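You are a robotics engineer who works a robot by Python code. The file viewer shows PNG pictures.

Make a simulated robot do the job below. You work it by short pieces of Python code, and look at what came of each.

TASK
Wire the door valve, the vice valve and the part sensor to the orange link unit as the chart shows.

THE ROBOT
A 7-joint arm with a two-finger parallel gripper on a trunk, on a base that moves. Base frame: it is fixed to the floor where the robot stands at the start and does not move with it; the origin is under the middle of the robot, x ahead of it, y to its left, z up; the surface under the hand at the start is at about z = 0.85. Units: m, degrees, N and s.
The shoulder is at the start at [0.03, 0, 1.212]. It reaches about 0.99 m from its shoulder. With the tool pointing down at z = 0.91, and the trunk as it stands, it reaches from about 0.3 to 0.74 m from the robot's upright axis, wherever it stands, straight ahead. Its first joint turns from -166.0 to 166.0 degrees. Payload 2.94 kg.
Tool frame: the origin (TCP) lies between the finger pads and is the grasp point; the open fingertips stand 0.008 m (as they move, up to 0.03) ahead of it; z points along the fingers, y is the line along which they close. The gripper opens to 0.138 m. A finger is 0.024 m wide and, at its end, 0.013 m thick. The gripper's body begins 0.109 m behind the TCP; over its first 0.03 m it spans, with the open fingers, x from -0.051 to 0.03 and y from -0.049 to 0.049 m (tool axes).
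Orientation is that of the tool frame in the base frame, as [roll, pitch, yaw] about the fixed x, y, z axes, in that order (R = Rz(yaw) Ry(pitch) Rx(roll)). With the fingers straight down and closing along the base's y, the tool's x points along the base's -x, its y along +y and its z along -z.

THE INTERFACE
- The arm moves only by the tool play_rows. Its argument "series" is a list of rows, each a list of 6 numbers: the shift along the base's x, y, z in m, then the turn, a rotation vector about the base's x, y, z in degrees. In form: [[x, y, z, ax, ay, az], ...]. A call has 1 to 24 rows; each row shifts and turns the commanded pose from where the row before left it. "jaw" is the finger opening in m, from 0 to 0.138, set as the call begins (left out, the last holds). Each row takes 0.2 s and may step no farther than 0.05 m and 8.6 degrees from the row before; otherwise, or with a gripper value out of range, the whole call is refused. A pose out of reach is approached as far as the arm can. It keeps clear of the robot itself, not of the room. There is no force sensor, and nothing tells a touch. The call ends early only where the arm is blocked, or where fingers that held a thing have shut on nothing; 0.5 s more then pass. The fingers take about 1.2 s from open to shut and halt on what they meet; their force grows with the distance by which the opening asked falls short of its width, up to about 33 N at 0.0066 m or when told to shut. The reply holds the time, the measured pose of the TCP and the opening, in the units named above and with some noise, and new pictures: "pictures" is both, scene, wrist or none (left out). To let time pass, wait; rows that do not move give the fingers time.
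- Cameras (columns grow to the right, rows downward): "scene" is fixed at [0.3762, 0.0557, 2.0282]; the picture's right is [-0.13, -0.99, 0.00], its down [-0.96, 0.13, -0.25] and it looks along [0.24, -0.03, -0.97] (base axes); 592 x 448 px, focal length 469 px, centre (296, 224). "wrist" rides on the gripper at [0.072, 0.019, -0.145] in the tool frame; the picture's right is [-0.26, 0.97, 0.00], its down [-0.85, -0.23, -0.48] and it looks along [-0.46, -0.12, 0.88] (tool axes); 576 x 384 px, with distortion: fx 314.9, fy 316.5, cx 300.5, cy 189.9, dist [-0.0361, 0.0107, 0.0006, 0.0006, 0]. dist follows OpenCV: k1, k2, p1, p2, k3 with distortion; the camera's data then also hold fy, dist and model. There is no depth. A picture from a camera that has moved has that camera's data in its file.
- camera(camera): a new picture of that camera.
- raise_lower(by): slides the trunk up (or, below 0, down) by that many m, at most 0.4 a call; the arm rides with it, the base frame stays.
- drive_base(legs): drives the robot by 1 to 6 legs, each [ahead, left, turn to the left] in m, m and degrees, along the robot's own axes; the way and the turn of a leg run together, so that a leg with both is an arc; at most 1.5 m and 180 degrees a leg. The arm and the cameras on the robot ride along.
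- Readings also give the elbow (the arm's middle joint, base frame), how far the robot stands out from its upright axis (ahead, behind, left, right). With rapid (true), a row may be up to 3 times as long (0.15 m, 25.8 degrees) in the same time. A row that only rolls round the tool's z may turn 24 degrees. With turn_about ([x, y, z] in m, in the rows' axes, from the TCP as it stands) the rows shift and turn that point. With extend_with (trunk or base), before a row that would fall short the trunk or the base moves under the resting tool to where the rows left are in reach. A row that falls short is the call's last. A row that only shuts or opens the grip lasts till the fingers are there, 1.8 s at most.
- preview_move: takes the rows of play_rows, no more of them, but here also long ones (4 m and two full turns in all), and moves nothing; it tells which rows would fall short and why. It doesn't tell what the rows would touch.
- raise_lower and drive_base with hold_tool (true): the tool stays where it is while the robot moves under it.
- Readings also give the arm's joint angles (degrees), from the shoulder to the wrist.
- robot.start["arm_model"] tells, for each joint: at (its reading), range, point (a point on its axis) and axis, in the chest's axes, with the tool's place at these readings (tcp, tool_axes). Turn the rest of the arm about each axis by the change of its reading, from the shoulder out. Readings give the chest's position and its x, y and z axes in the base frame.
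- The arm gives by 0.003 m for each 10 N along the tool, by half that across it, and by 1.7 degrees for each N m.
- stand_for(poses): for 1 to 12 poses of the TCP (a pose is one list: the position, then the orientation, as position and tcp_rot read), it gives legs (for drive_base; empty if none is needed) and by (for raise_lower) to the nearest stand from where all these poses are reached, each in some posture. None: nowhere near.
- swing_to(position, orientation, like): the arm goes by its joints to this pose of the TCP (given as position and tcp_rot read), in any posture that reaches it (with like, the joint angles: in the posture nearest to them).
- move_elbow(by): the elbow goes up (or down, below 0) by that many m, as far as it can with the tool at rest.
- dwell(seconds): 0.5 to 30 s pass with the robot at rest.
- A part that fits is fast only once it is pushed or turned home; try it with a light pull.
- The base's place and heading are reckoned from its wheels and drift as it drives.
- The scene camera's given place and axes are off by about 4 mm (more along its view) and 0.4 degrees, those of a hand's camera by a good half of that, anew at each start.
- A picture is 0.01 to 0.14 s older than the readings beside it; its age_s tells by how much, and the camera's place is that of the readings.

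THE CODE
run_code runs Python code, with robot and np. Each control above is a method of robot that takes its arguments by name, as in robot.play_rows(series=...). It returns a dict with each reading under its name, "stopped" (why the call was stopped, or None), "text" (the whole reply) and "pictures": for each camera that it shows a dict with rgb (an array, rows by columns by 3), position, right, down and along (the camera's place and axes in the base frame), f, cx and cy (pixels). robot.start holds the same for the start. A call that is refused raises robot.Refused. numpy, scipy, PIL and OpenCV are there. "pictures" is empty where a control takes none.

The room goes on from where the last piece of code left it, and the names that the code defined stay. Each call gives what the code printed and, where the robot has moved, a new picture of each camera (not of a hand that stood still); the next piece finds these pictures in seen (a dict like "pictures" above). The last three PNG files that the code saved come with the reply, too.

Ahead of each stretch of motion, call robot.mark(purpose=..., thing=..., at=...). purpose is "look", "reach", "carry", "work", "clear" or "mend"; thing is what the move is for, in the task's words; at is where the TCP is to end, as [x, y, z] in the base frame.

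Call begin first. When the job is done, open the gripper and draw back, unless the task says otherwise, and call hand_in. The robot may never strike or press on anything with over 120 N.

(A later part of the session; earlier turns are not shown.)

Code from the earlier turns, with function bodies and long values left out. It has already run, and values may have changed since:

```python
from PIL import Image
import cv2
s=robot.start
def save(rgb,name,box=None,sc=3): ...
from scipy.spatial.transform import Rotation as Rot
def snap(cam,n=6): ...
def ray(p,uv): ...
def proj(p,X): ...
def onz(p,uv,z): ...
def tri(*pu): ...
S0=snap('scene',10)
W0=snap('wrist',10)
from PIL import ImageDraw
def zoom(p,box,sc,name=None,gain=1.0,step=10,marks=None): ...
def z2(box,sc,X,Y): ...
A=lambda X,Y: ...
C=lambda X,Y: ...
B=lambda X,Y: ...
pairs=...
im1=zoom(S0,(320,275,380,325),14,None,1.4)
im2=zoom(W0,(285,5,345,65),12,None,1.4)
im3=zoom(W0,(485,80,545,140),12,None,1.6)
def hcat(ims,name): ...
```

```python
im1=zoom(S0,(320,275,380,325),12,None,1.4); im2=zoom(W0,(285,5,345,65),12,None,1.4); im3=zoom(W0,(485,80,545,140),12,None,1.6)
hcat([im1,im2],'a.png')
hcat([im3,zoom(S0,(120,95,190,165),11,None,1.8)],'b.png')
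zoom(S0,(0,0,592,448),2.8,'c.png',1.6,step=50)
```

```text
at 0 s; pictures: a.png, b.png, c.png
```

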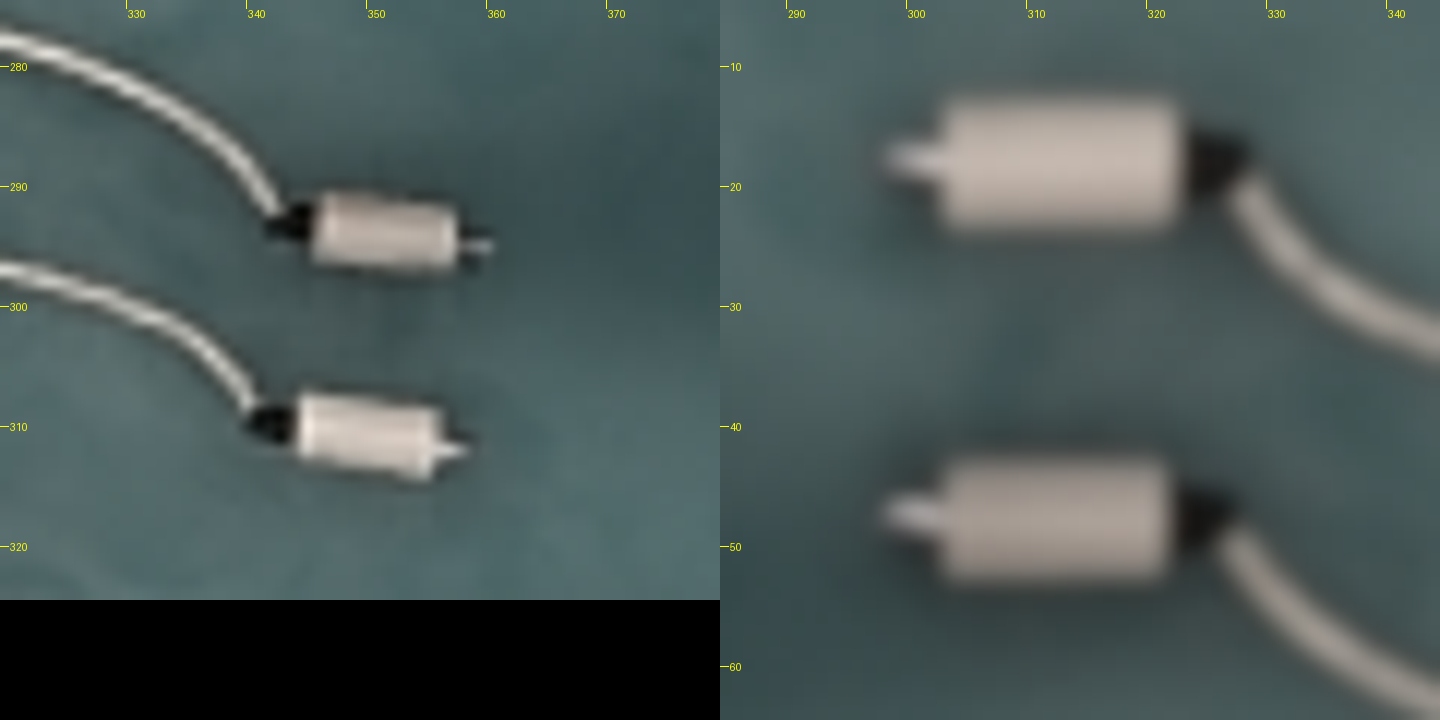

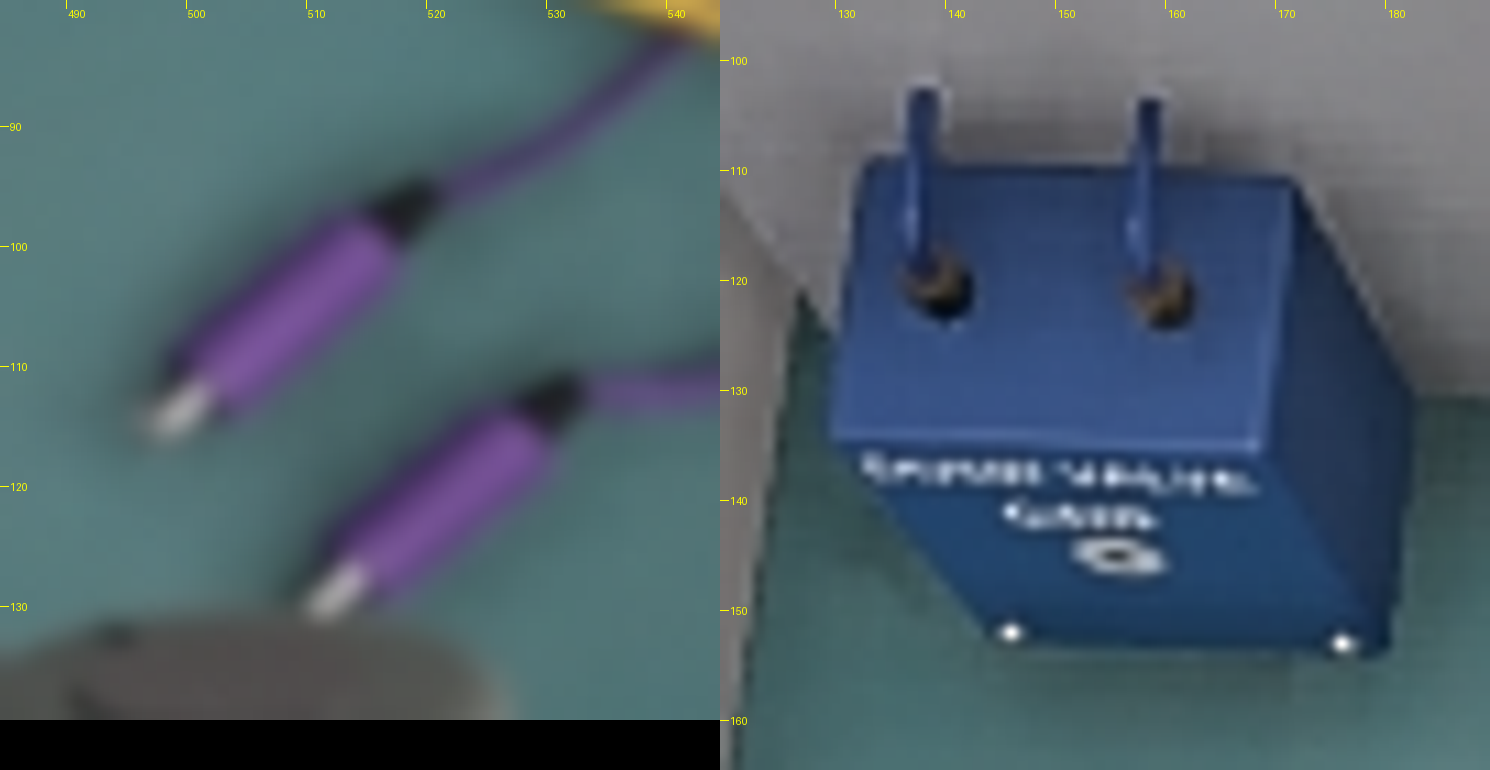

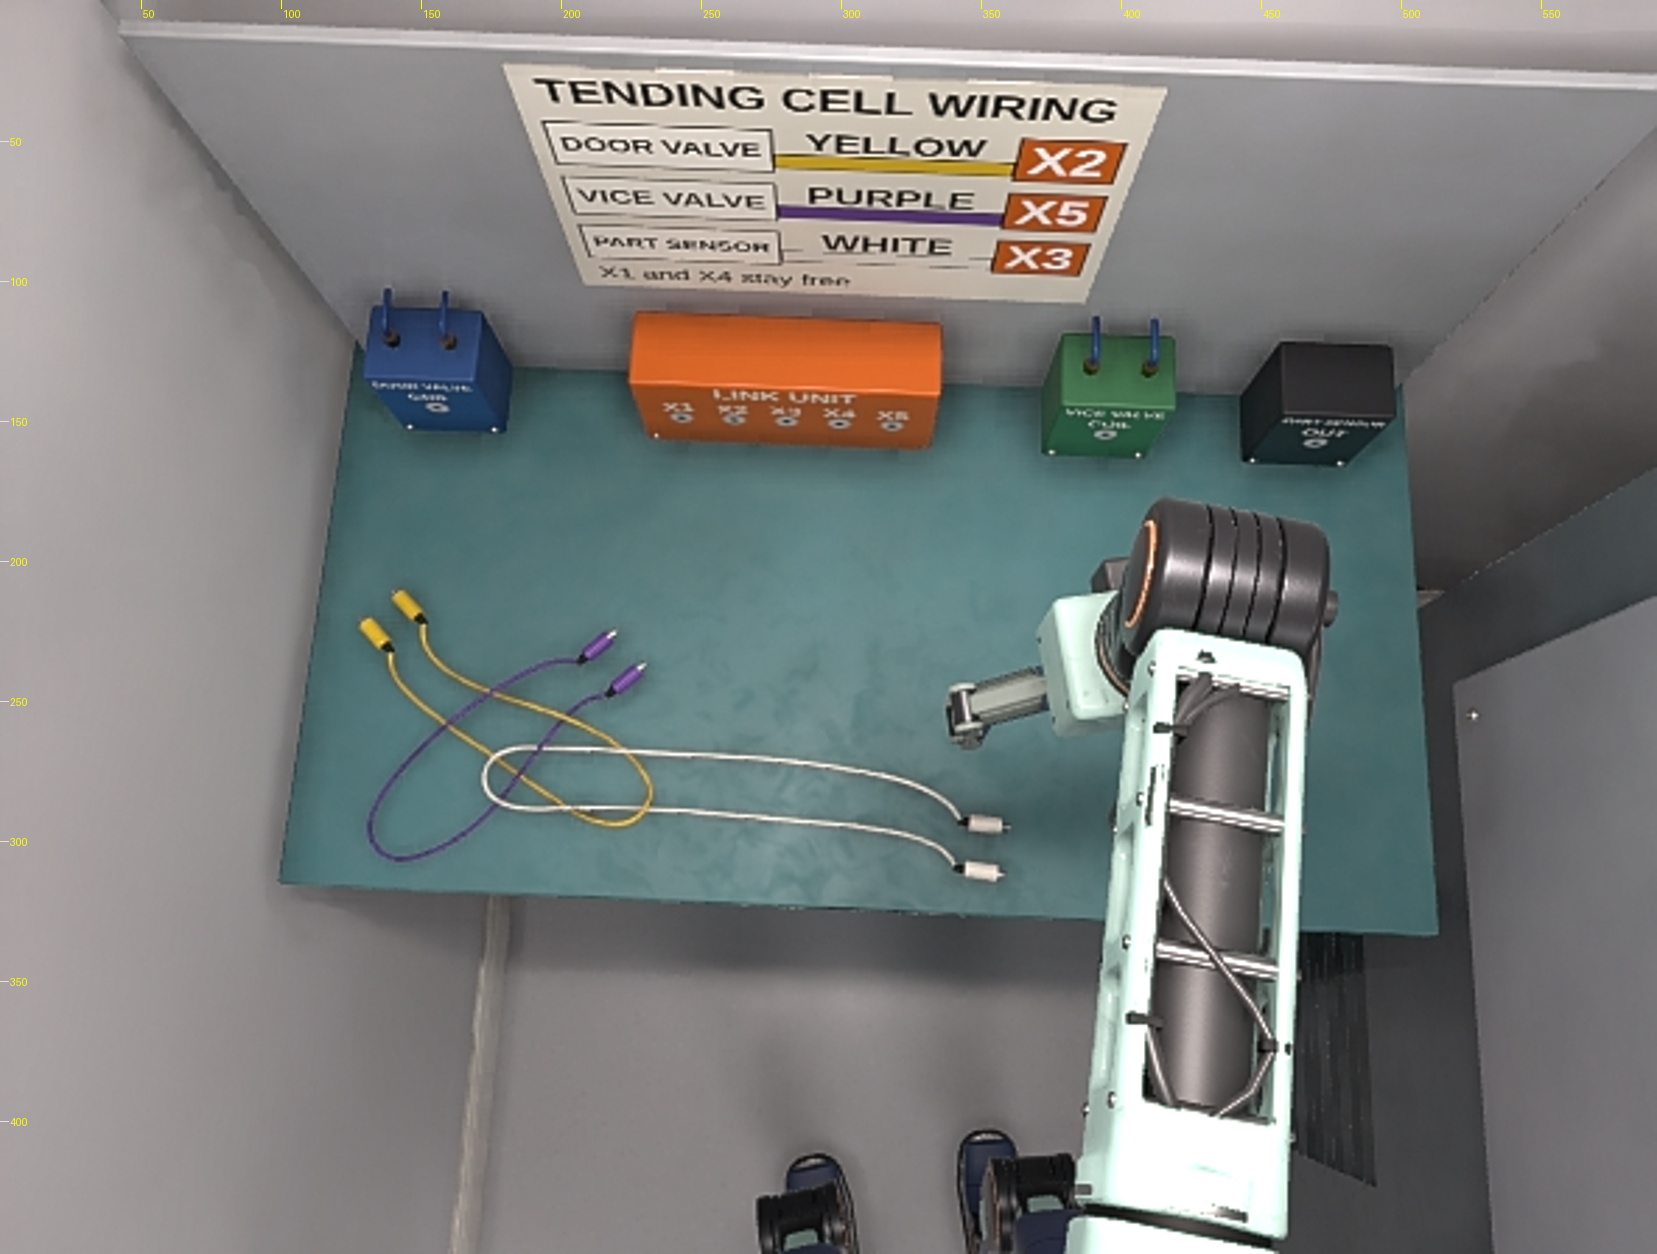

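```python
from scipy.optimize import least_squares
A2=lambda X,Y:z2((360,105),10,X,Y); B2=lambda X,Y:z2((140,220),9,X,Y)
D1=lambda X,Y:z2((320,275),12,X,Y); D2=lambda X,Y:z2((285,5),12,X-720,Y); D3=lambda X,Y:z2((485,80),12,X,Y); D4=lambda X,Y:z2((120,95),11,X-720,Y)
F=lambda X,Y:z2((0,0),2.8,X,Y); G=lambda X,Y:z2((0,0),3,X,Y)
pairs.update({'vice':(A2(349,503),B2(1220,288)),'sens':(A2(1099,535),B2(364,343)),'vs1':(A2(157,565),B2(1410,139)),'vs2':(A2(465,575),B2(1060,164)),'ss1':(A2(875,595),B2(601,195)),
'w1c':(D1(386,231),D2(1055,521)),'w2c':(D1(368,434),D2(1061,165)),'p1c':(B(1138,358),D3(437,505)),'p2c':(B(1243,477),D3(284,315)),'corner':(F(1437,934),G(160,60))})
for k,(a,b) in pairs.items(): print(k,*tri((S0,a),(W0,b)), onz(S0,a,0.857),onz(W0,b,0.857))
def pert(p,d):
    q=dict(p);R=Rot.from_rotvec(d[3:6]).as_matrix()
    q['position']=p['position']+d[:3]
    for k in['right','down','along']:q[k]=R@p[k]
    return q
names=[k for k in pairs if k not in('botR','botL','backR','topL','topR')]
def res(x):
    S=pert(S0,x[:6]);W=pert(W0,x[6:12]);P=dict(zip(names,x[13:].reshape(-1,3)));zt=x[12]
    r=list(x[:6]/np.r_[.004,.004,.008,[np.radians(.4)]*3])+list(x[6:12]/np.r_[[.0025]*3,[np.radians(.3)]*3])
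    for k in names:
        r+=list((proj(S,P[k])[0]-pairs[k][0])/.35)+list((proj(W,P[k])[0]-pairs[k][1])/.3)
    r+=[(P['corner'][2]-zt)/.001]+[(P[k][2]-zt-.0075)/.001 for k in['w1c','w2c','p1c','p2c']]+[(zt-.85)/.005]
    r+=[(P[k][2]-P['X1'][2])/.0003 for k in['X2','X3','X4','X5']]+[(P[k][2]-P['screwL'][2])/.0003 for k in['vs1','vs2','ss1']]
    return np.array(r)
x0=np.r_[np.zeros(12),.85,np.concatenate([tri((S0,pairs[k][0]),(W0,pairs[k][1]))[0] for k in names])]
o=least_squares(res,x0,x_scale=.001);x=o.x;print(o.cost,x[:3],np.degrees(x[3:6]),x[6:9],np.degrees(x[9:12]),x[12])
P0=dict(zip(names,x[13:].reshape(-1,3)))
for k in names:print(k,P0[k])
Sc=pert(S0,x[:6]);dS=x[:6]
print('door',onz(Sc,D4(1118,556),P0['vice'][2]))
for n,a,b in [('y1',B(488,250),B(417,172)),('y2',B(372,350),B(302,272)),('p1',B(1097,392),B(1178,324)),('p2',B(1200,511),B(1283,442)),('w1',D1(314,226),D1(458,238)),('w2',D1(298,426),D1(438,443))]:
    a=onz(Sc,a,x[12]+.0075);b=onz(Sc,b,x[12]+.0075);print(n,(a+b)/2,np.linalg.norm(b-a),np.degrees(np.arctan2(*(b-a)[[1,0]])))
for uv in [F(279,882),F(356,345),F(1403,385)]:print(onz(Sc,uv,x[12]))
```

```text
X1 [0.8746 0.1304 0.8975] [0.006288610749683519, 0.006288610749683359] [0.8974 0.1285 0.857 ] [0.9059 0.1534 0.857 ]
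X2 [0.8678 0.0827 0.8952] [0.006231780203950104, 0.0062317802039501095] [0.8889 0.0787 0.857 ] [0.8967 0.1012 0.857 ]
X3 [0.8613 0.0348 0.8922] [0.006223471751637057, 0.006223471751636845] [0.8805 0.029  0.857 ] [0.8872 0.0491 0.857 ]
X4 [ 0.854  -0.0138  0.8896] [0.005649694225157478, 0.005649694225157255] [ 0.871  -0.0208  0.857 ] [ 0.8779 -0.0035  0.857 ]
X5 [ 0.847  -0.0626  0.8865] [0.005237313918552162, 0.005237313918552268] [ 0.8618 -0.0706  0.857 ] [ 0.8685 -0.0557  0.857 ]
screwL [0.8806 0.1601 0.8487] [0.0072881628813633295, 0.007288162881363389] [0.8828 0.1545 0.857 ] [0.8672 0.1602 0.857 ]
topL [0.8858 0.1675 0.9637] [0.005627472450161275, 0.005627472450161251] [0.9416 0.1743 0.857 ] [0.9954 0.238  0.857 ]
topR [ 0.8437 -0.1013  0.9562] [0.004672811769861362, 0.004672811769861205] [ 0.8889 -0.1208  0.857 ] [ 0.937  -0.0965  0.857 ]
botR [ 0.8464 -0.1028  0.8197] [0.00582779200499713, 0.0058277920049971815] [ 0.8345 -0.1032  0.857 ] [ 0.8156 -0.0977  0.857 ]
botL [0.884  0.1687 0.8378] [0.0071316257624162716, 0.007131625762416453] [0.8814 0.1623 0.857 ] [0.8619 0.1634 0.857 ]
backR [ 0.9102 -0.1136  0.9578] [0.003970687571728537, 0.003970687571728418] [ 0.9619 -0.1338  0.857 ] [ 1.0215 -0.1123  0.857 ]
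vice [ 0.821  -0.2657  0.8691] [0.0023283968059578165, 0.002328396805957911] [ 0.8257 -0.2715  0.857 ] [ 0.8301 -0.2671  0.857 ]
sens [ 0.7843 -0.4641  0.8697] [0.001489694117014714, 0.0014896941170147423] [ 0.7896 -0.4686  0.857 ] [ 0.7924 -0.4744  0.857 ]
vs1 [ 0.8303 -0.2237  0.815 ] [0.0034209625323769295, 0.003420962532376845] [ 0.8151 -0.2174  0.857 ] [ 0.7997 -0.2114  0.857 ]
vs2 [ 0.8197 -0.312   0.8066] [0.0015071098939905942, 0.0015071098939906206] [ 0.8012 -0.2983  0.857 ] [ 0.7854 -0.2922  0.857 ]
ss1 [ 0.7965 -0.4252  0.8101] [0.0012906106486916705, 0.001290610648691689] [ 0.7809 -0.4055  0.857 ] [ 0.7658 -0.4     0.857 ]
w1c [ 0.4653 -0.0916  0.9034] [0.006496637669206849, 0.006496637669207013] [ 0.4757 -0.0974  0.857 ] [ 0.4623 -0.0914  0.857 ]
w2c [ 0.4274 -0.0811  0.9173] [0.005139942944742301, 0.005139942944742376] [ 0.4353 -0.087   0.857 ] [ 0.4226 -0.0806  0.857 ]
p1c [0.6768 0.2311 0.8568] [0.007289355079029602, 0.0072893550790296534] [0.6836 0.2285 0.857 ] [0.6695 0.233  0.857 ]
p2c [0.6413 0.2068 0.8595] [0.007300471109362963, 0.007300471109362994] [0.6489 0.2047 0.857 ] [0.635 0.21  0.857]
corner [ 0.3236 -0.4625  0.8645] [0.0069980293504882775, 0.006998029350488371] [ 0.3289 -0.4704  0.857 ] [ 0.3168 -0.4628  0.857 ]
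3.8845629818993466 [-0.0025  0.0022 -0.0014] [ 0.1186  0.4353 -0.0555] [ 0.001  -0.0009 -0.    ] [ 0.0158 -0.0847  0.0031] 0.8507393933346761
X1 [0.8617 0.1288 0.9083]
X2 [0.8533 0.0815 0.9083]
X3 [0.8449 0.0344 0.9083]
X4 [ 0.8363 -0.0132  0.9083]
X5 [ 0.8276 -0.0605  0.9083]
screwL [0.868  0.1586 0.8592]
vice [ 0.7925 -0.2515  0.9089]
sens [ 0.7577 -0.4383  0.91  ]
vs1 [ 0.8005 -0.2116  0.8592]
vs2 [ 0.7864 -0.2922  0.8592]
ss1 [ 0.7665 -0.3993  0.8592]
w1c [ 0.464  -0.0921  0.8583]
w2c [ 0.4243 -0.0814  0.8583]
p1c [0.6711 0.232  0.8581]
p2c [0.6365 0.2087 0.8583]
corner [ 0.3173 -0.4677  0.8507]
door [0.902  0.3499 0.9089]
y1 [0.7341 0.4037 0.8582] 0.028830635808982985 35.95175882167515
y2 [0.7116 0.4347 0.8582] 0.02850197821112568 35.89563073880899
p1 [0.6713 0.2322 0.8582] 0.02680733522555282 -56.00286622091346
p2 [0.6368 0.2089 0.8582] 0.027188305266320587 -56.605285821063205
w1 [ 0.4637 -0.0924  0.8582] 0.029752763444492236 -102.54644445977515
w2 [ 0.4236 -0.082   0.8582] 0.028760531799192097 -104.64398514887806
[0.4989 0.5324 0.8507]
[1.0059 0.4394 0.8507]
[ 0.8258 -0.5617  0.8507]
at 0 s; pictures: none, as the robot has not moved
```

```python
PSI=-10.3
def hd(psi): return np.array([np.cos(np.radians(psi)),np.sin(np.radians(psi)),0.])
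N=hd(PSI);T=hd(PSI+90);Z=np.array([0,0,1.])
nt=lambda p:np.array([p@N,p@T,p[2]])
W=lambda n,t,z:n*N+t*T+z*Z
def Rtool(psi,th):
    z=hd(psi)*np.sin(np.radians(th))-Z*np.cos(np.radians(th));y=hd(psi+90);return np.stack([np.cross(y,z),y,z],1)
rpy=lambda R:Rot.from_matrix(R).as_euler('xyz',degrees=True)
print('wall',nt(onz(Sc,F(508,900),0)),nt(onz(Sc,F(475,1240),0)),nt(onz(Sc,F(488,900),0.08)))
print('knob',nt(tri((Sc,F(1473,715)),(W0,G(238,421)))[0]),'cab corner',nt(tri((Sc,F(1455,685)),(W0,G(295,457)))[0]))
print('table',nt(onz(Sc,F(279,882),.85)),nt(P0['corner']),'back',nt(onz(Sc,F(560,368),.85)))
SO={k:P0[k] for k in['X1','X2','X3','X4','X5','vice','sens']};SO['door']=np.array([.902,.3499,.9089])
for k in SO:print(k,nt(SO[k]))
PL={'y1':([0.7341,0.4037,0.8582],36),'y2':([0.7116,0.4347,0.8582],36),'p1':([0.6713,0.2322,0.8582],-56),'p2':([0.6368,0.2089,0.8582],-56.6),'w1':([0.4637,-0.0924,0.8582],-103),'w2':([0.4236,-0.082,0.8582],-104)}
TH=20
def poses(keys,off):
    L=[]
    for k in keys:
        if k in SO: c=SO[k]-.012*N;R=Rtool(PSI,TH)
        else: c=np.array(PL[k][0]);R=Rtool(PL[k][1],TH)
        L.append([float(v) for v in np.r_[c-.025*R[:,2]-off,rpy(R)]])
    return L
print(robot.stand_for(poses=poses(['y1','y2','door','X2','p1','p2','X5','vice'],W(.1,.21,0)))['text'])
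print(robot.stand_for(poses=poses(['w1','w2','X3'],W(.1,.21,0)))['text'])
print(robot.stand_for(poses=poses(['w1','w2','X3','sens','vice','X5','p1','p2'],W(.1,.0,0)))['text'])
print(robot.stand_for(poses=poses(['y1','y2','door','X2','p1','p2','X5','vice','w1','w2','X3','sens'],W(0,.0,0)))['text'])
```

```text
wall [0.4118 0.6166 0.    ] [-0.0642  0.615   0.    ] [0.4084 0.6262 0.08  ]
knob [ 0.5947 -0.4624  0.8241] cab corner [ 0.6349 -0.4691  0.7777]
table [0.3956 0.6134 0.85  ] [ 0.3958 -0.4034  0.8507] back [0.8958 0.4113 0.85  ]
X1 [0.8247 0.2808 0.9083]
X2 [0.825  0.2328 0.9083]
X3 [0.8252 0.1849 0.9083]
X4 [0.8252 0.1365 0.9083]
X5 [0.8251 0.0885 0.9083]
vice [ 0.8247 -0.1058  0.9089]
sens [ 0.8238 -0.2957  0.91  ]
door [0.8249 0.5055 0.9089]
legs: [[0.15, 0.0, 0.0]]
by: 0.0
legs: []
by: 0.0
legs: [[0.075, -0.075, 0.0]]
by: 0.0
legs: [[0.45, 0.15, 0.0], [0.0, 0.0, 15.0]]
by: -0.3
at 0 s; pictures: scene, wrist
```

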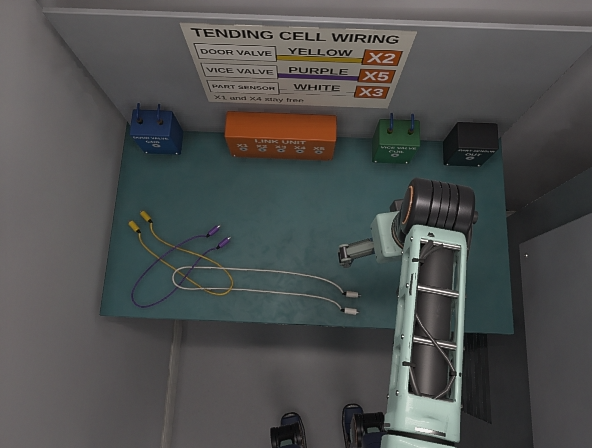

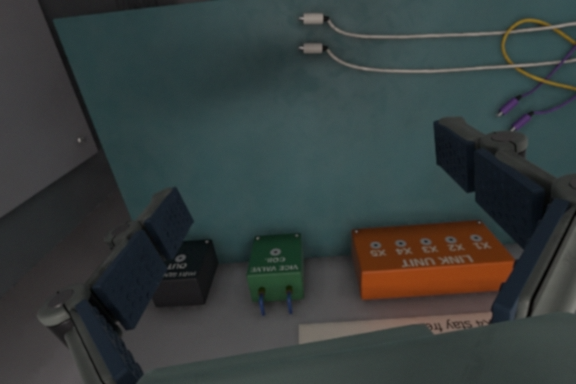

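```python
AM=robot.start['arm_model']
def fk(q):
    R=np.eye(3);t=np.zeros(3);pts=[]
    for i in range(7):
        p=np.array(AM['point'][i]);a=np.array(AM['axis'][i]);a=a/np.linalg.norm(a)
        pts.append(R@p+t)
        Ri=Rot.from_rotvec(a*np.radians(q[i]-AM['at'][i])).as_matrix()
        t=t+R@(p-Ri@p);R=R@Ri
    return R@np.array(AM['tcp'])+t,R@np.array(AM['tool_axes']).T,pts
for e in [2,10,20,30,40,50,60,85,147]:
    q=np.array(AM['at']);q[3]=e;pts=fk(q)[2];print(e,np.linalg.norm(pts[5]-pts[1]))
for TH in(20,25):
  for st,ks in[((.1,.21),['y1','y2','door','X2','p1','X5','vice']),((.1,.28),['y1','y2','door','X2','p1','X5']),((.1,-.05),['p1','p2','X5','vice','w1','w2','X3','sens']),((.1,.0),['p1','p2','X5','vice','w1','w2','X3','sens'])]:
    print(TH,st)
    for k in ks:
        ps=poses([k],W(*st,0));p=np.array(ps[0][:3]);R=Rot.from_euler('xyz',ps[0][3:],degrees=True).as_matrix()
        print('  ',k,round(np.linalg.norm(p-.272*R[:,2]-[.03,0,1.2126]),3),robot.stand_for(poses=ps)['text'].replace('\n',' '))
```

```text
2 0.7111001007149337
10 0.7132728928864728
20 0.7111035080867993
30 0.7035232772580571
40 0.6905899260416989
50 0.672401949315503
60 0.6490978675736128
85 0.5697118148222655
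147 0.26738821387721945
20 (0.1, 0.21)
   y1 0.516 legs: [] by: 0.0
   y2 0.505 legs: [] by: 0.0
   door 0.651 legs: [[0.075, 0.075, 0.0]] by: 0.0
   X2 0.583 legs: [[0.075, 0.0, 0.0]] by: 0.0
   p1 0.472 legs: [] by: 0.0
   X5 0.596 legs: [[0.075, 0.0, 0.0]] by: 0.0
   vice 0.665 legs: [[0.075, -0.075, 0.0]] by: 0.0
20 (0.1, 0.28)
   y1 0.487 legs: [] by: 0.0
   y2 0.472 legs: [] by: 0.0
   door 0.623 legs: [[0.075, 0.0, 0.0]] by: 0.0
   X2 0.585 legs: [[0.075, 0.0, 0.0]] by: 0.0
   p1 0.446 legs: [] by: 0.0
   X5 0.615 legs: [[0.075, 0.0, 0.0]] by: 0.0
20 (0.1, -0.05)
   p1 0.631 legs: [[0.075, 0.0, 0.0]] by: 0.0
   p2 0.591 legs: [[0.0, 0.075, 0.0]] by: 0.0
   X5 0.598 legs: [[0.075, 0.0, 0.0]] by: 0.0
   vice 0.585 legs: [[0.0, -0.075, 0.0]] by: 0.0
   w1 0.382 legs: [] by: 0.0
   w2 0.347 legs: [] by: 0.0
   X3 0.626 legs: [[0.075, 0.0, 0.0]] by: 0.0
   sens 0.633 legs: [[0.075, 0.0, 0.0]] by: 0.0
20 (0.1, 0.0)
   p1 0.595 legs: [[0.0, 0.075, 0.0]] by: 0.0
   p2 0.555 legs: [] by: 0.0
   X5 0.588 legs: [[0.075, 0.0, 0.0]] by: 0.0
   vice 0.593 legs: [[0.075, 0.0, 0.0]] by: 0.0
   w1 0.367 legs: [] by: 0.0
   w2 0.33 legs: [] by: 0.0
   X3 0.61 legs: [[0.075, 0.0, 0.0]] by: 0.0
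   sens 0.655 legs: [[0.075, -0.075, 0.0]] by: 0.0
25 (0.1, 0.21)
   y1 0.495 legs: [] by: 0.0
   y2 0.484 legs: [] by: 0.0
   door 0.63 legs: [[0.075, 0.0, 0.0]] by: 0.0
   X2 0.559 legs: [] by: 0.0
   p1 0.467 legs: [] by: 0.0
   X5 0.573 legs: [] by: 0.0
   vice 0.644 legs: [[0.075, -0.075, 0.0]] by: 0.0
25 (0.1, 0.28)
   y1 0.468 legs: [] by: 0.0
   y2 0.452 legs: [] by: 0.0
   door 0.601 legs: [[0.075, 0.0, 0.0]] by: 0.0
   X2 0.562 legs: [] by: 0.0
   p1 0.438 legs: [] by: 0.0
   X5 0.593 legs: [[0.075, 0.0, 0.0]] by: 0.0
25 (0.1, -0.05)
   p1 0.634 legs: [[0.075, 0.075, 0.0]] by: 0.0
   p2 0.594 legs: [[0.0, 0.075, 0.0]] by: 0.0
   X5 0.575 legs: [] by: 0.0
   vice 0.562 legs: [] by: 0.0
   w1 0.394 legs: [] by: 0.0
   w2 0.361 legs: [] by: 0.0
   X3 0.604 legs: [[0.075, 0.0, 0.0]] by: 0.0
   sens 0.612 legs: [[0.075, 0.0, 0.0]] by: 0.0
25 (0.1, 0.0)
   p1 0.597 legs: [[0.075, 0.0, 0.0]] by: 0.0
   p2 0.557 legs: [] by: 0.0
   X5 0.565 legs: [] by: 0.0
   vice 0.57 legs: [] by: 0.0
   w1 0.376 legs: [] by: 0.0
   w2 0.341 legs: [] by: 0.0
   X3 0.587 legs: [[0.075, 0.0, 0.0]] by: 0.0
   sens 0.634 legs: [[0.075, -0.075, 0.0]] by: 0.0
at 0 s; pictures: scene, wrist
```

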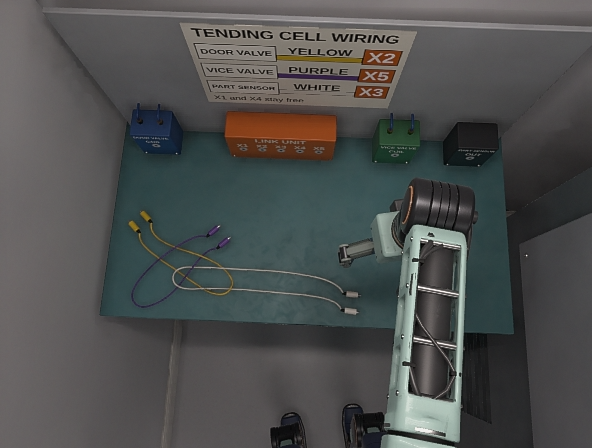

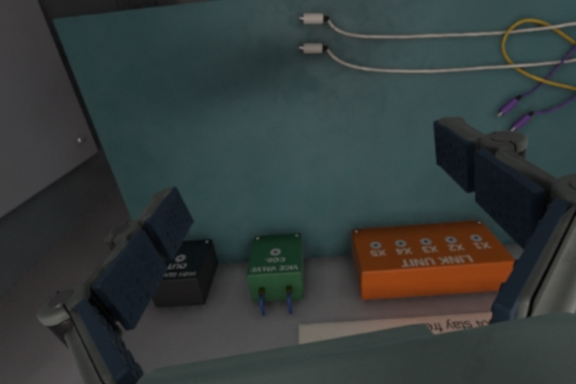

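```python
cur_p=np.array([.494,-.118,1.2456]);cur_R=Rtool(0,0)
TH=20
for st,ks in[((.1,.21),['y1','y2','door','X2','p1','X5','vice']),((.1,.0),['w2','X3','sens'])]:
    for k in ks:
        ps=poses([k],W(*st,0));p=np.array(ps[0][:3]);R=Rot.from_euler('xyz',ps[0][3:],degrees=True).as_matrix()
        r=robot.preview_move(series=[[float(v) for v in np.r_[p-cur_p,Rot.from_matrix(R@cur_R.T).as_rotvec(degrees=True)]]])
        print(k,r['text'].replace('\n',' | '))
```

```text
y1 every row is in reach
y2 every row is in reach
door every row is in reach
X2 every row is in reach
p1 every row is in reach
X5 every row is in reach
vice every row is in reach
w2 every row is in reach
X3 every row is in reach
sens every row is in reach
at 0 s; pictures: scene, wrist
```

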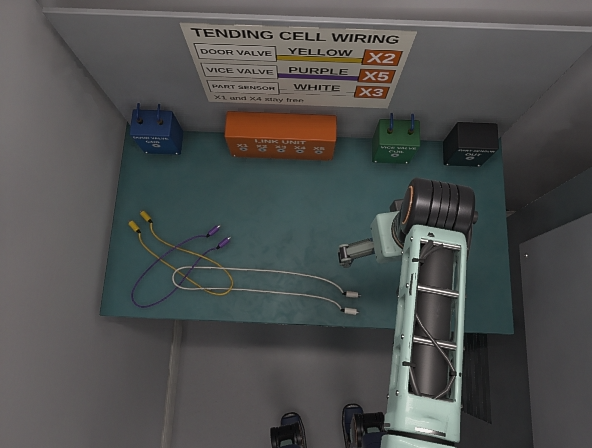

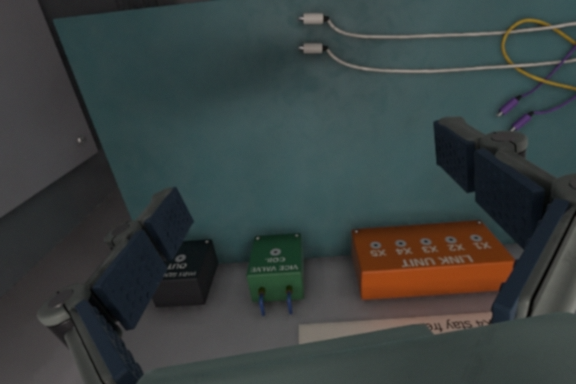

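```python
TH=20
def tcp_for(c,psi,th=None,d=.025):
    R=Rtool(psi,TH if th is None else th);return np.array(c)-d*R[:,2]
fl=lambda v:[float(round(x,4)) for x in v]
robot.mark(purpose='reach',thing='yellow cable plug',at=fl(tcp_for(*PL['y1'])))
r=robot.drive_base(legs=[[0.131,0.188,0]])
print(r['text'])
W1=snap('wrist',6)
print({k:W1[k] for k in ['position','right','down','along']})
for i in range(3): print(robot.camera(camera='wrist')['pictures']['wrist']['position'])
zoom(W1,(0,0,576,384),3,'a.png',1.5,step=50)
```

```text
time: 2.4
position: [0.627, 0.0704, 1.2451]
tcp_rot: [-180.0, -0.1, -179.8]
opening: 0.1379
joint angles: [-1.1, 16.1, -19.5, 85.5, 5.4, 79.2, -18.7]
elbow: [0.2972, 0.1775, 1.5494]
trunk travel left (down, up): [-0.432, 0.021]
robot x, y, heading: [0.1314, 0.1889, 0.0]
stands out: [0.545, 0.283, 0.283, 0.283]
chest position: [0.1327, 0.1867, 1.2118]
chest axes: [[1.0, 0.0025, 0.0001], [-0.0025, 1.0, 0.0003], [-0.0001, -0.0003, 1.0]]
{'position': array([0.5546, 0.0892, 1.3914]), 'right': array([ 0.2588,  0.9659, -0.0004]), 'down': array([ 0.849 , -0.2272,  0.4772]), 'along': array([ 0.4608, -0.1238, -0.8788])}
[0.5546 0.0892 1.3914]
[0.5546 0.0892 1.3914]
[0.5546 0.0892 1.3914]
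at 2 s; pictures: scene, wrist, a.png
```

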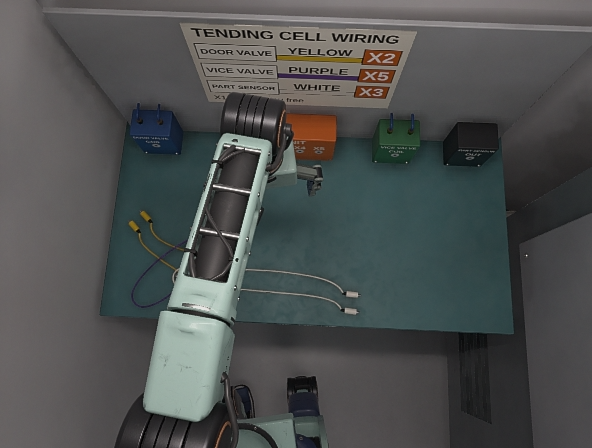

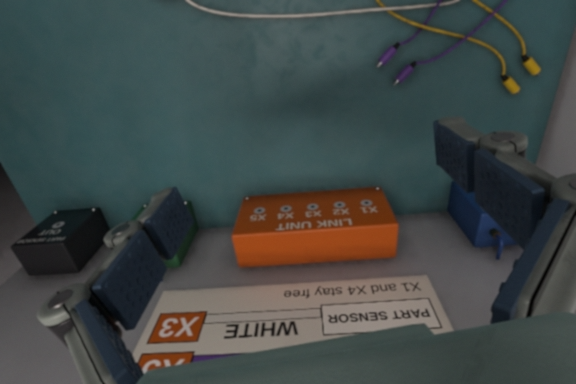

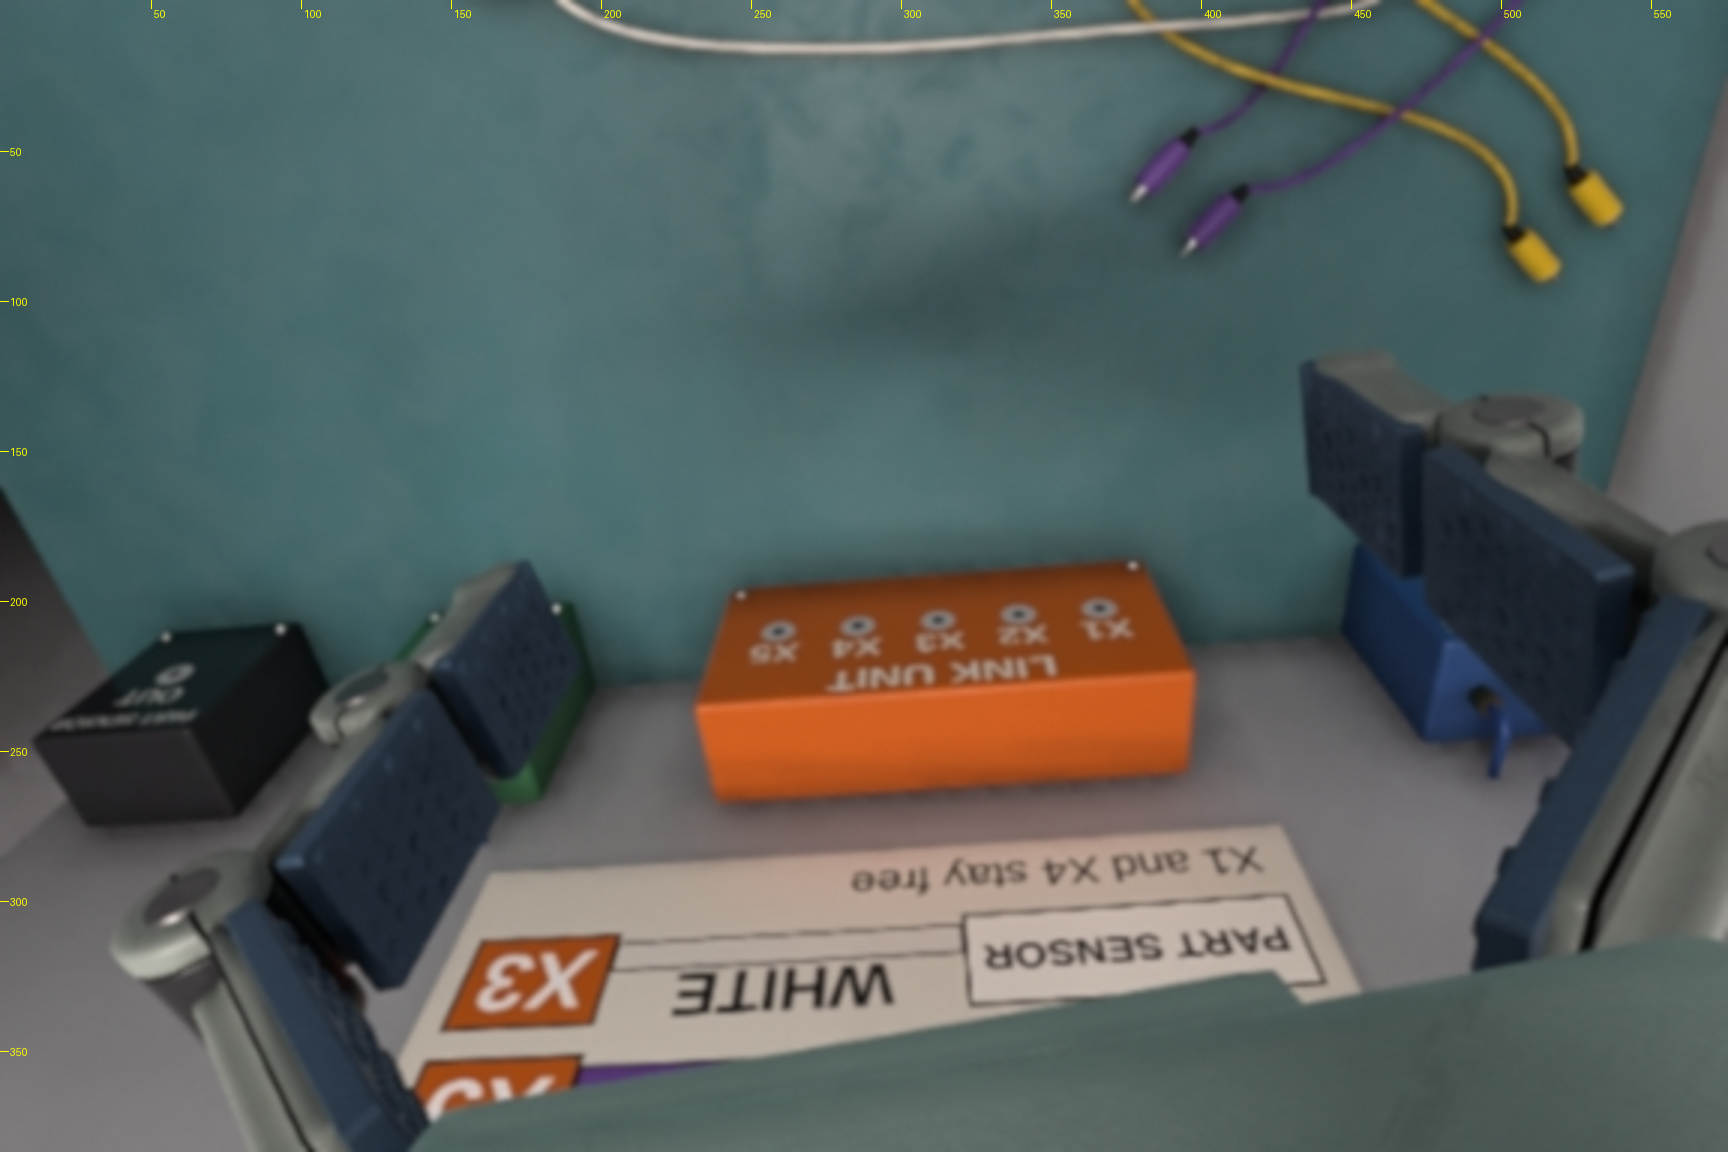

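```python
from scipy.interpolate import PchipInterpolator, CubicSpline
from scipy.spatial.transform import Slerp
ST={'p':np.array([0.6268,0.0703,1.2452]),'R':Rtool(0.1,0)}
LOG=[];VIEWS={}
def Rread(r): return Rot.from_euler('xyz',r['tcp_rot'],degrees=True).as_matrix()
def plan(wps,Rs=None,v=.035,w=6.5,n=None,ease=True):
    P=np.array([ST['p']]+[np.array(p,float) for p in wps])
    if Rs is None: Rs=[ST['R']]*len(wps)
    if isinstance(Rs,np.ndarray): Rs=[None]*(len(wps)-1)+[Rs]
    d=np.r_[0,np.cumsum(np.linalg.norm(np.diff(P,axis=0),axis=1)+1e-6)];u=d/d[-1]
    f=PchipInterpolator(u,P)
    idx=[0]+[i+1 for i,R in enumerate(Rs) if R is not None]
    sl=Slerp(u[idx],Rot.from_matrix([ST['R']]+[R for R in Rs if R is not None]))
    for m in ([n] if n else range(1,25)):
        s=np.linspace(0,1,m+1)
        if ease and m>2: s=s-0.6*np.sin(2*np.pi*s)/(2*np.pi)
        s=np.clip(s,0,1);p=f(s);R=sl(s)
        dp=np.diff(p,axis=0);dr=(R[1:]*R[:-1].inv()).as_rotvec(degrees=True)
        if np.linalg.norm(dp,axis=1).max()<=v and np.linalg.norm(dr,axis=1).max()<=w:break
    return np.c_[dp,dr],p[-1],R[-1].as_matrix()
def play(rows,p,R,jaw=None,name=None,quiet=False,navg=5):
    kw={} if jaw is None else {'jaw':jaw}
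    r=robot.play_rows(series=[[float(round(x,6)) for x in row] for row in rows],**kw)
    ST['p']=np.array(p);ST['R']=R
    e=np.array(r['position'])-p;er=Rot.from_matrix(Rread(r)@R.T).as_rotvec(degrees=True)
    rec={'p':np.array(p),'R':R,'r':{k:v for k,v in r.items() if k!='pictures'},'name':name}
    w=snap('wrist',navg);w.update(cp=np.array(p),cR=R,r=rec['r']);rec['w']=w
    if name:VIEWS[name]=w
    LOG.append(rec)
    print(name,'rows',len(rows),'t',r['time'],'stopped',r['stopped'],'open',r['opening'],'err ntz mm',np.round(nt(e)*1000,1),'rot',np.round(nt(er),2))
    if not quiet: print('  q',r['joint angles'],'elbow',nt(np.array(r['elbow'])),'chest',r['chest position'])
    if r['stopped']:print(r['text'])
    return w
def go(wps,Rs=None,jaw=None,name=None,pad=0,quiet=False,**k):
    rows,p,R=plan(wps,Rs,**k)
    if pad: rows=np.r_[rows,np.zeros((pad,6))]
    return play(rows,p,R,jaw,name,quiet)
def camR(w):return np.stack([w['right'],w['down'],w['along']],1)
def mount(w,r):
    R=Rread(r);return R.T@(w['position']-r['position']),Rot.from_matrix(R.T@camR(w)).as_rotvec(degrees=True)
print(mount(W0,robot.start),mount(W1,r))
W1.update(cp=ST['p'].copy(),cR=ST['R'].copy(),r={k:v for k,v in r.items() if k!='pictures'});VIEWS['v1']=W1
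print(onz(W1,G(1535,256),.858),onz(W1,G(1597,199),.858))
g=tcp_for(*PL['y1']);R=Rtool(36,TH)
h=g-.04*R[:,2]+.06*Z
rows,_,_=plan([h],R);print(robot.preview_move(series=rows.tolist())['text'])
w=go([h],R,jaw=0.027,name='y1_hi');print(mount(w,w['r']))
zoom(w,(0,0,576,384),3,'a.png',1.5,step=50,marks=proj(w,[PL['y1'][0],PL['y2'][0],SO['door']]))
```

```text
(array([ 0.0719,  0.0188, -0.1468]), array([-19.8139, -25.9648, 102.7266])) (array([ 0.0726,  0.0191, -0.1462]), array([-20.0215, -26.1802, 102.7304]))
[0.734  0.4019 0.858 ] [0.7115 0.4335 0.858 ]
every row is in reach
y1_hi rows 20 t 6.8 stopped None open 0.0271 err ntz mm [ 1.7  0.8 -1.2] rot [-0.21  0.07 -0.13]
  q [-15.4, 37.6, 2.3, 101.3, 12.7, 22.9, -29.9] elbow [0.3493 0.324  1.4749] chest [0.1331, 0.1885, 1.2116]
(array([ 0.0729,  0.0187, -0.1469]), array([-20.0357, -25.812 , 102.648 ]))
at 7 s; pictures: scene, wrist, a.png
```

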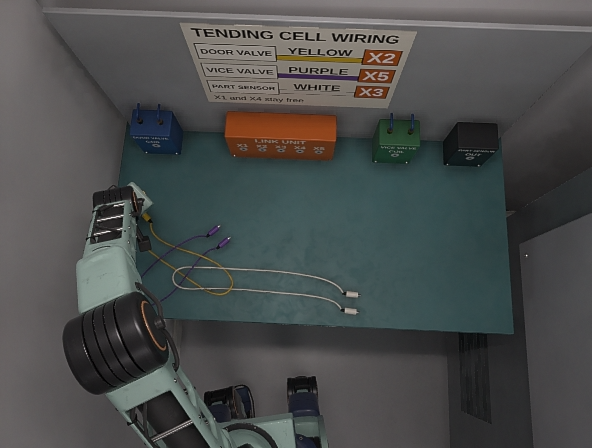

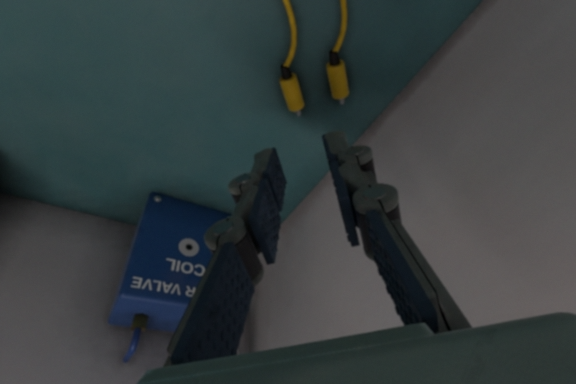

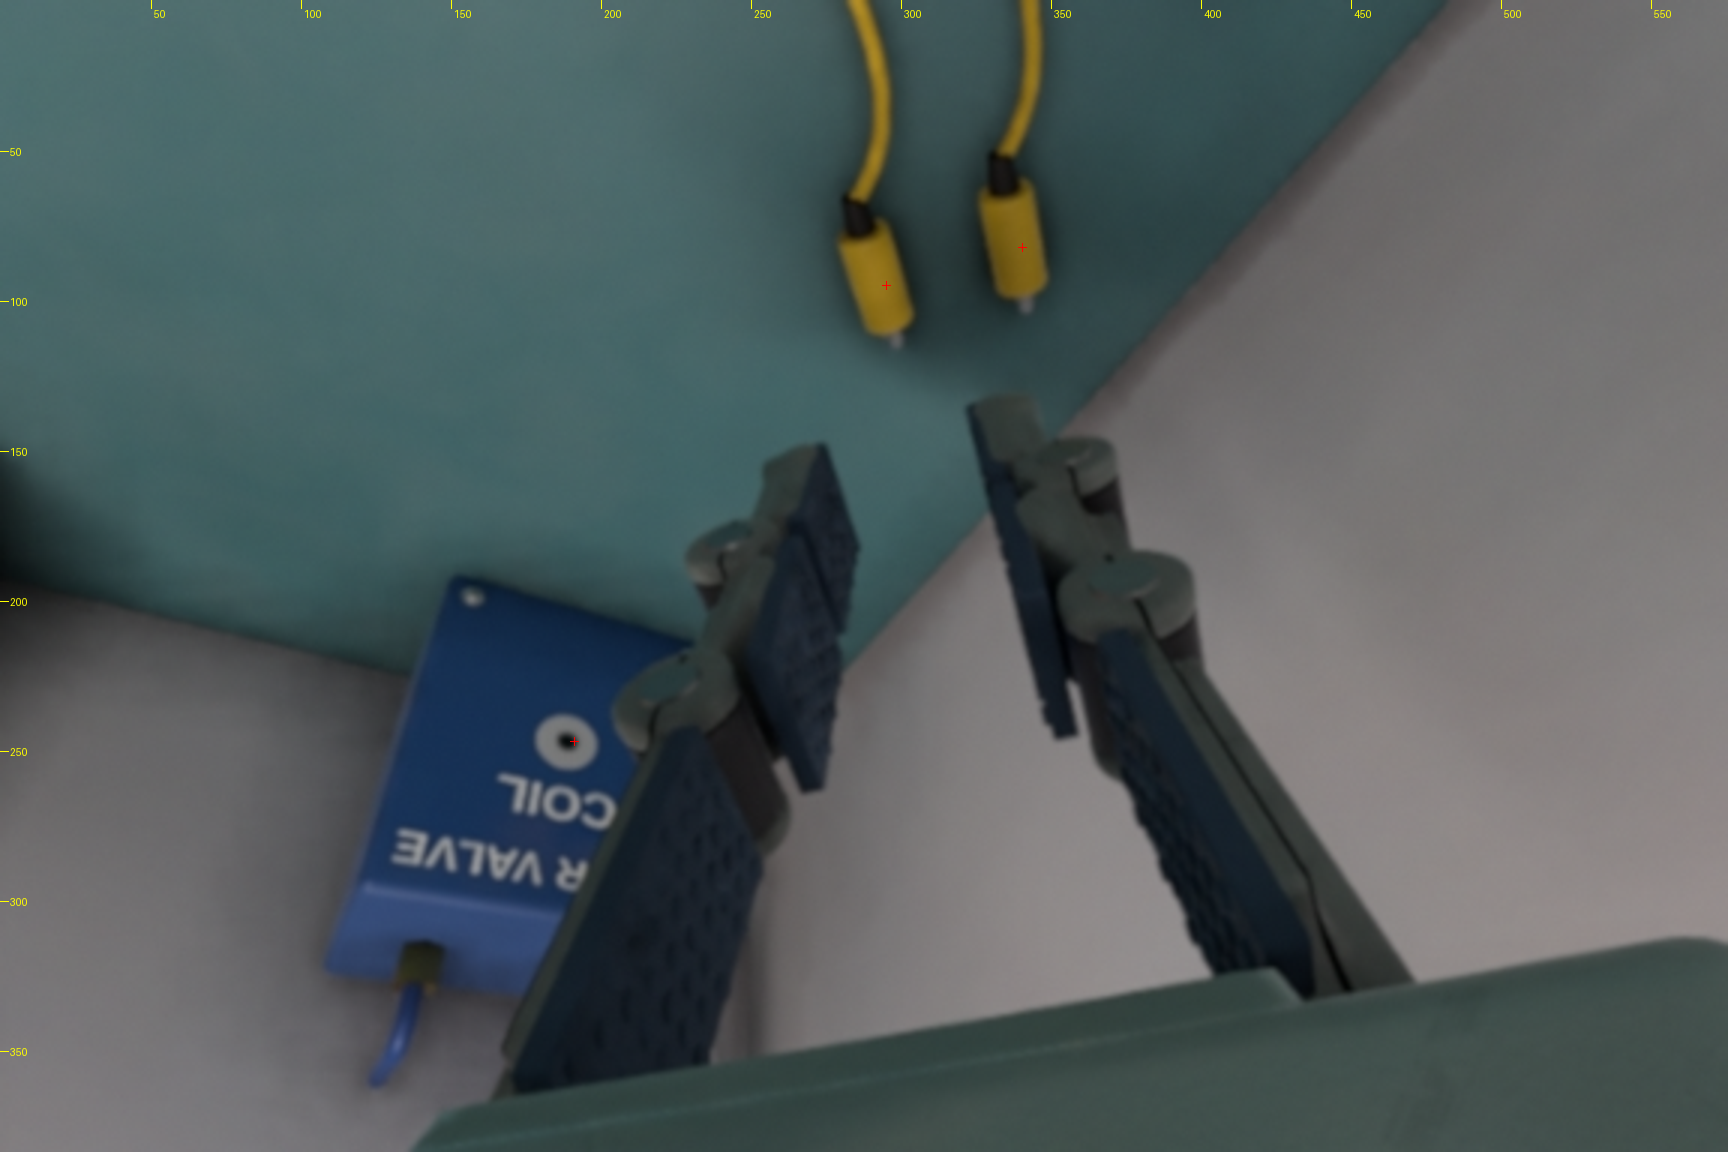

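```python
w=VIEWS['y1_hi']
zoom(w,(225,120,385,270),8,'a.png',2.5)
zoom(w,(260,35,370,125),12,'b.png',2.0)
r=robot.preview_move(series=[[0,0,0,0,0,0]]);print({k:v for k,v in r.items() if k!='pictures'})
print(robot.camera(camera='wrist')['pictures']['wrist']['position'],w['position'])
```

```text
{'stopped': None, 'text': 'every row is in reach', 'every row is in reach': ''}
[0.6109 0.3371 1.0916] [0.6109 0.3371 1.0916]
at 7 s; pictures: scene, wrist, a.png, b.png
```

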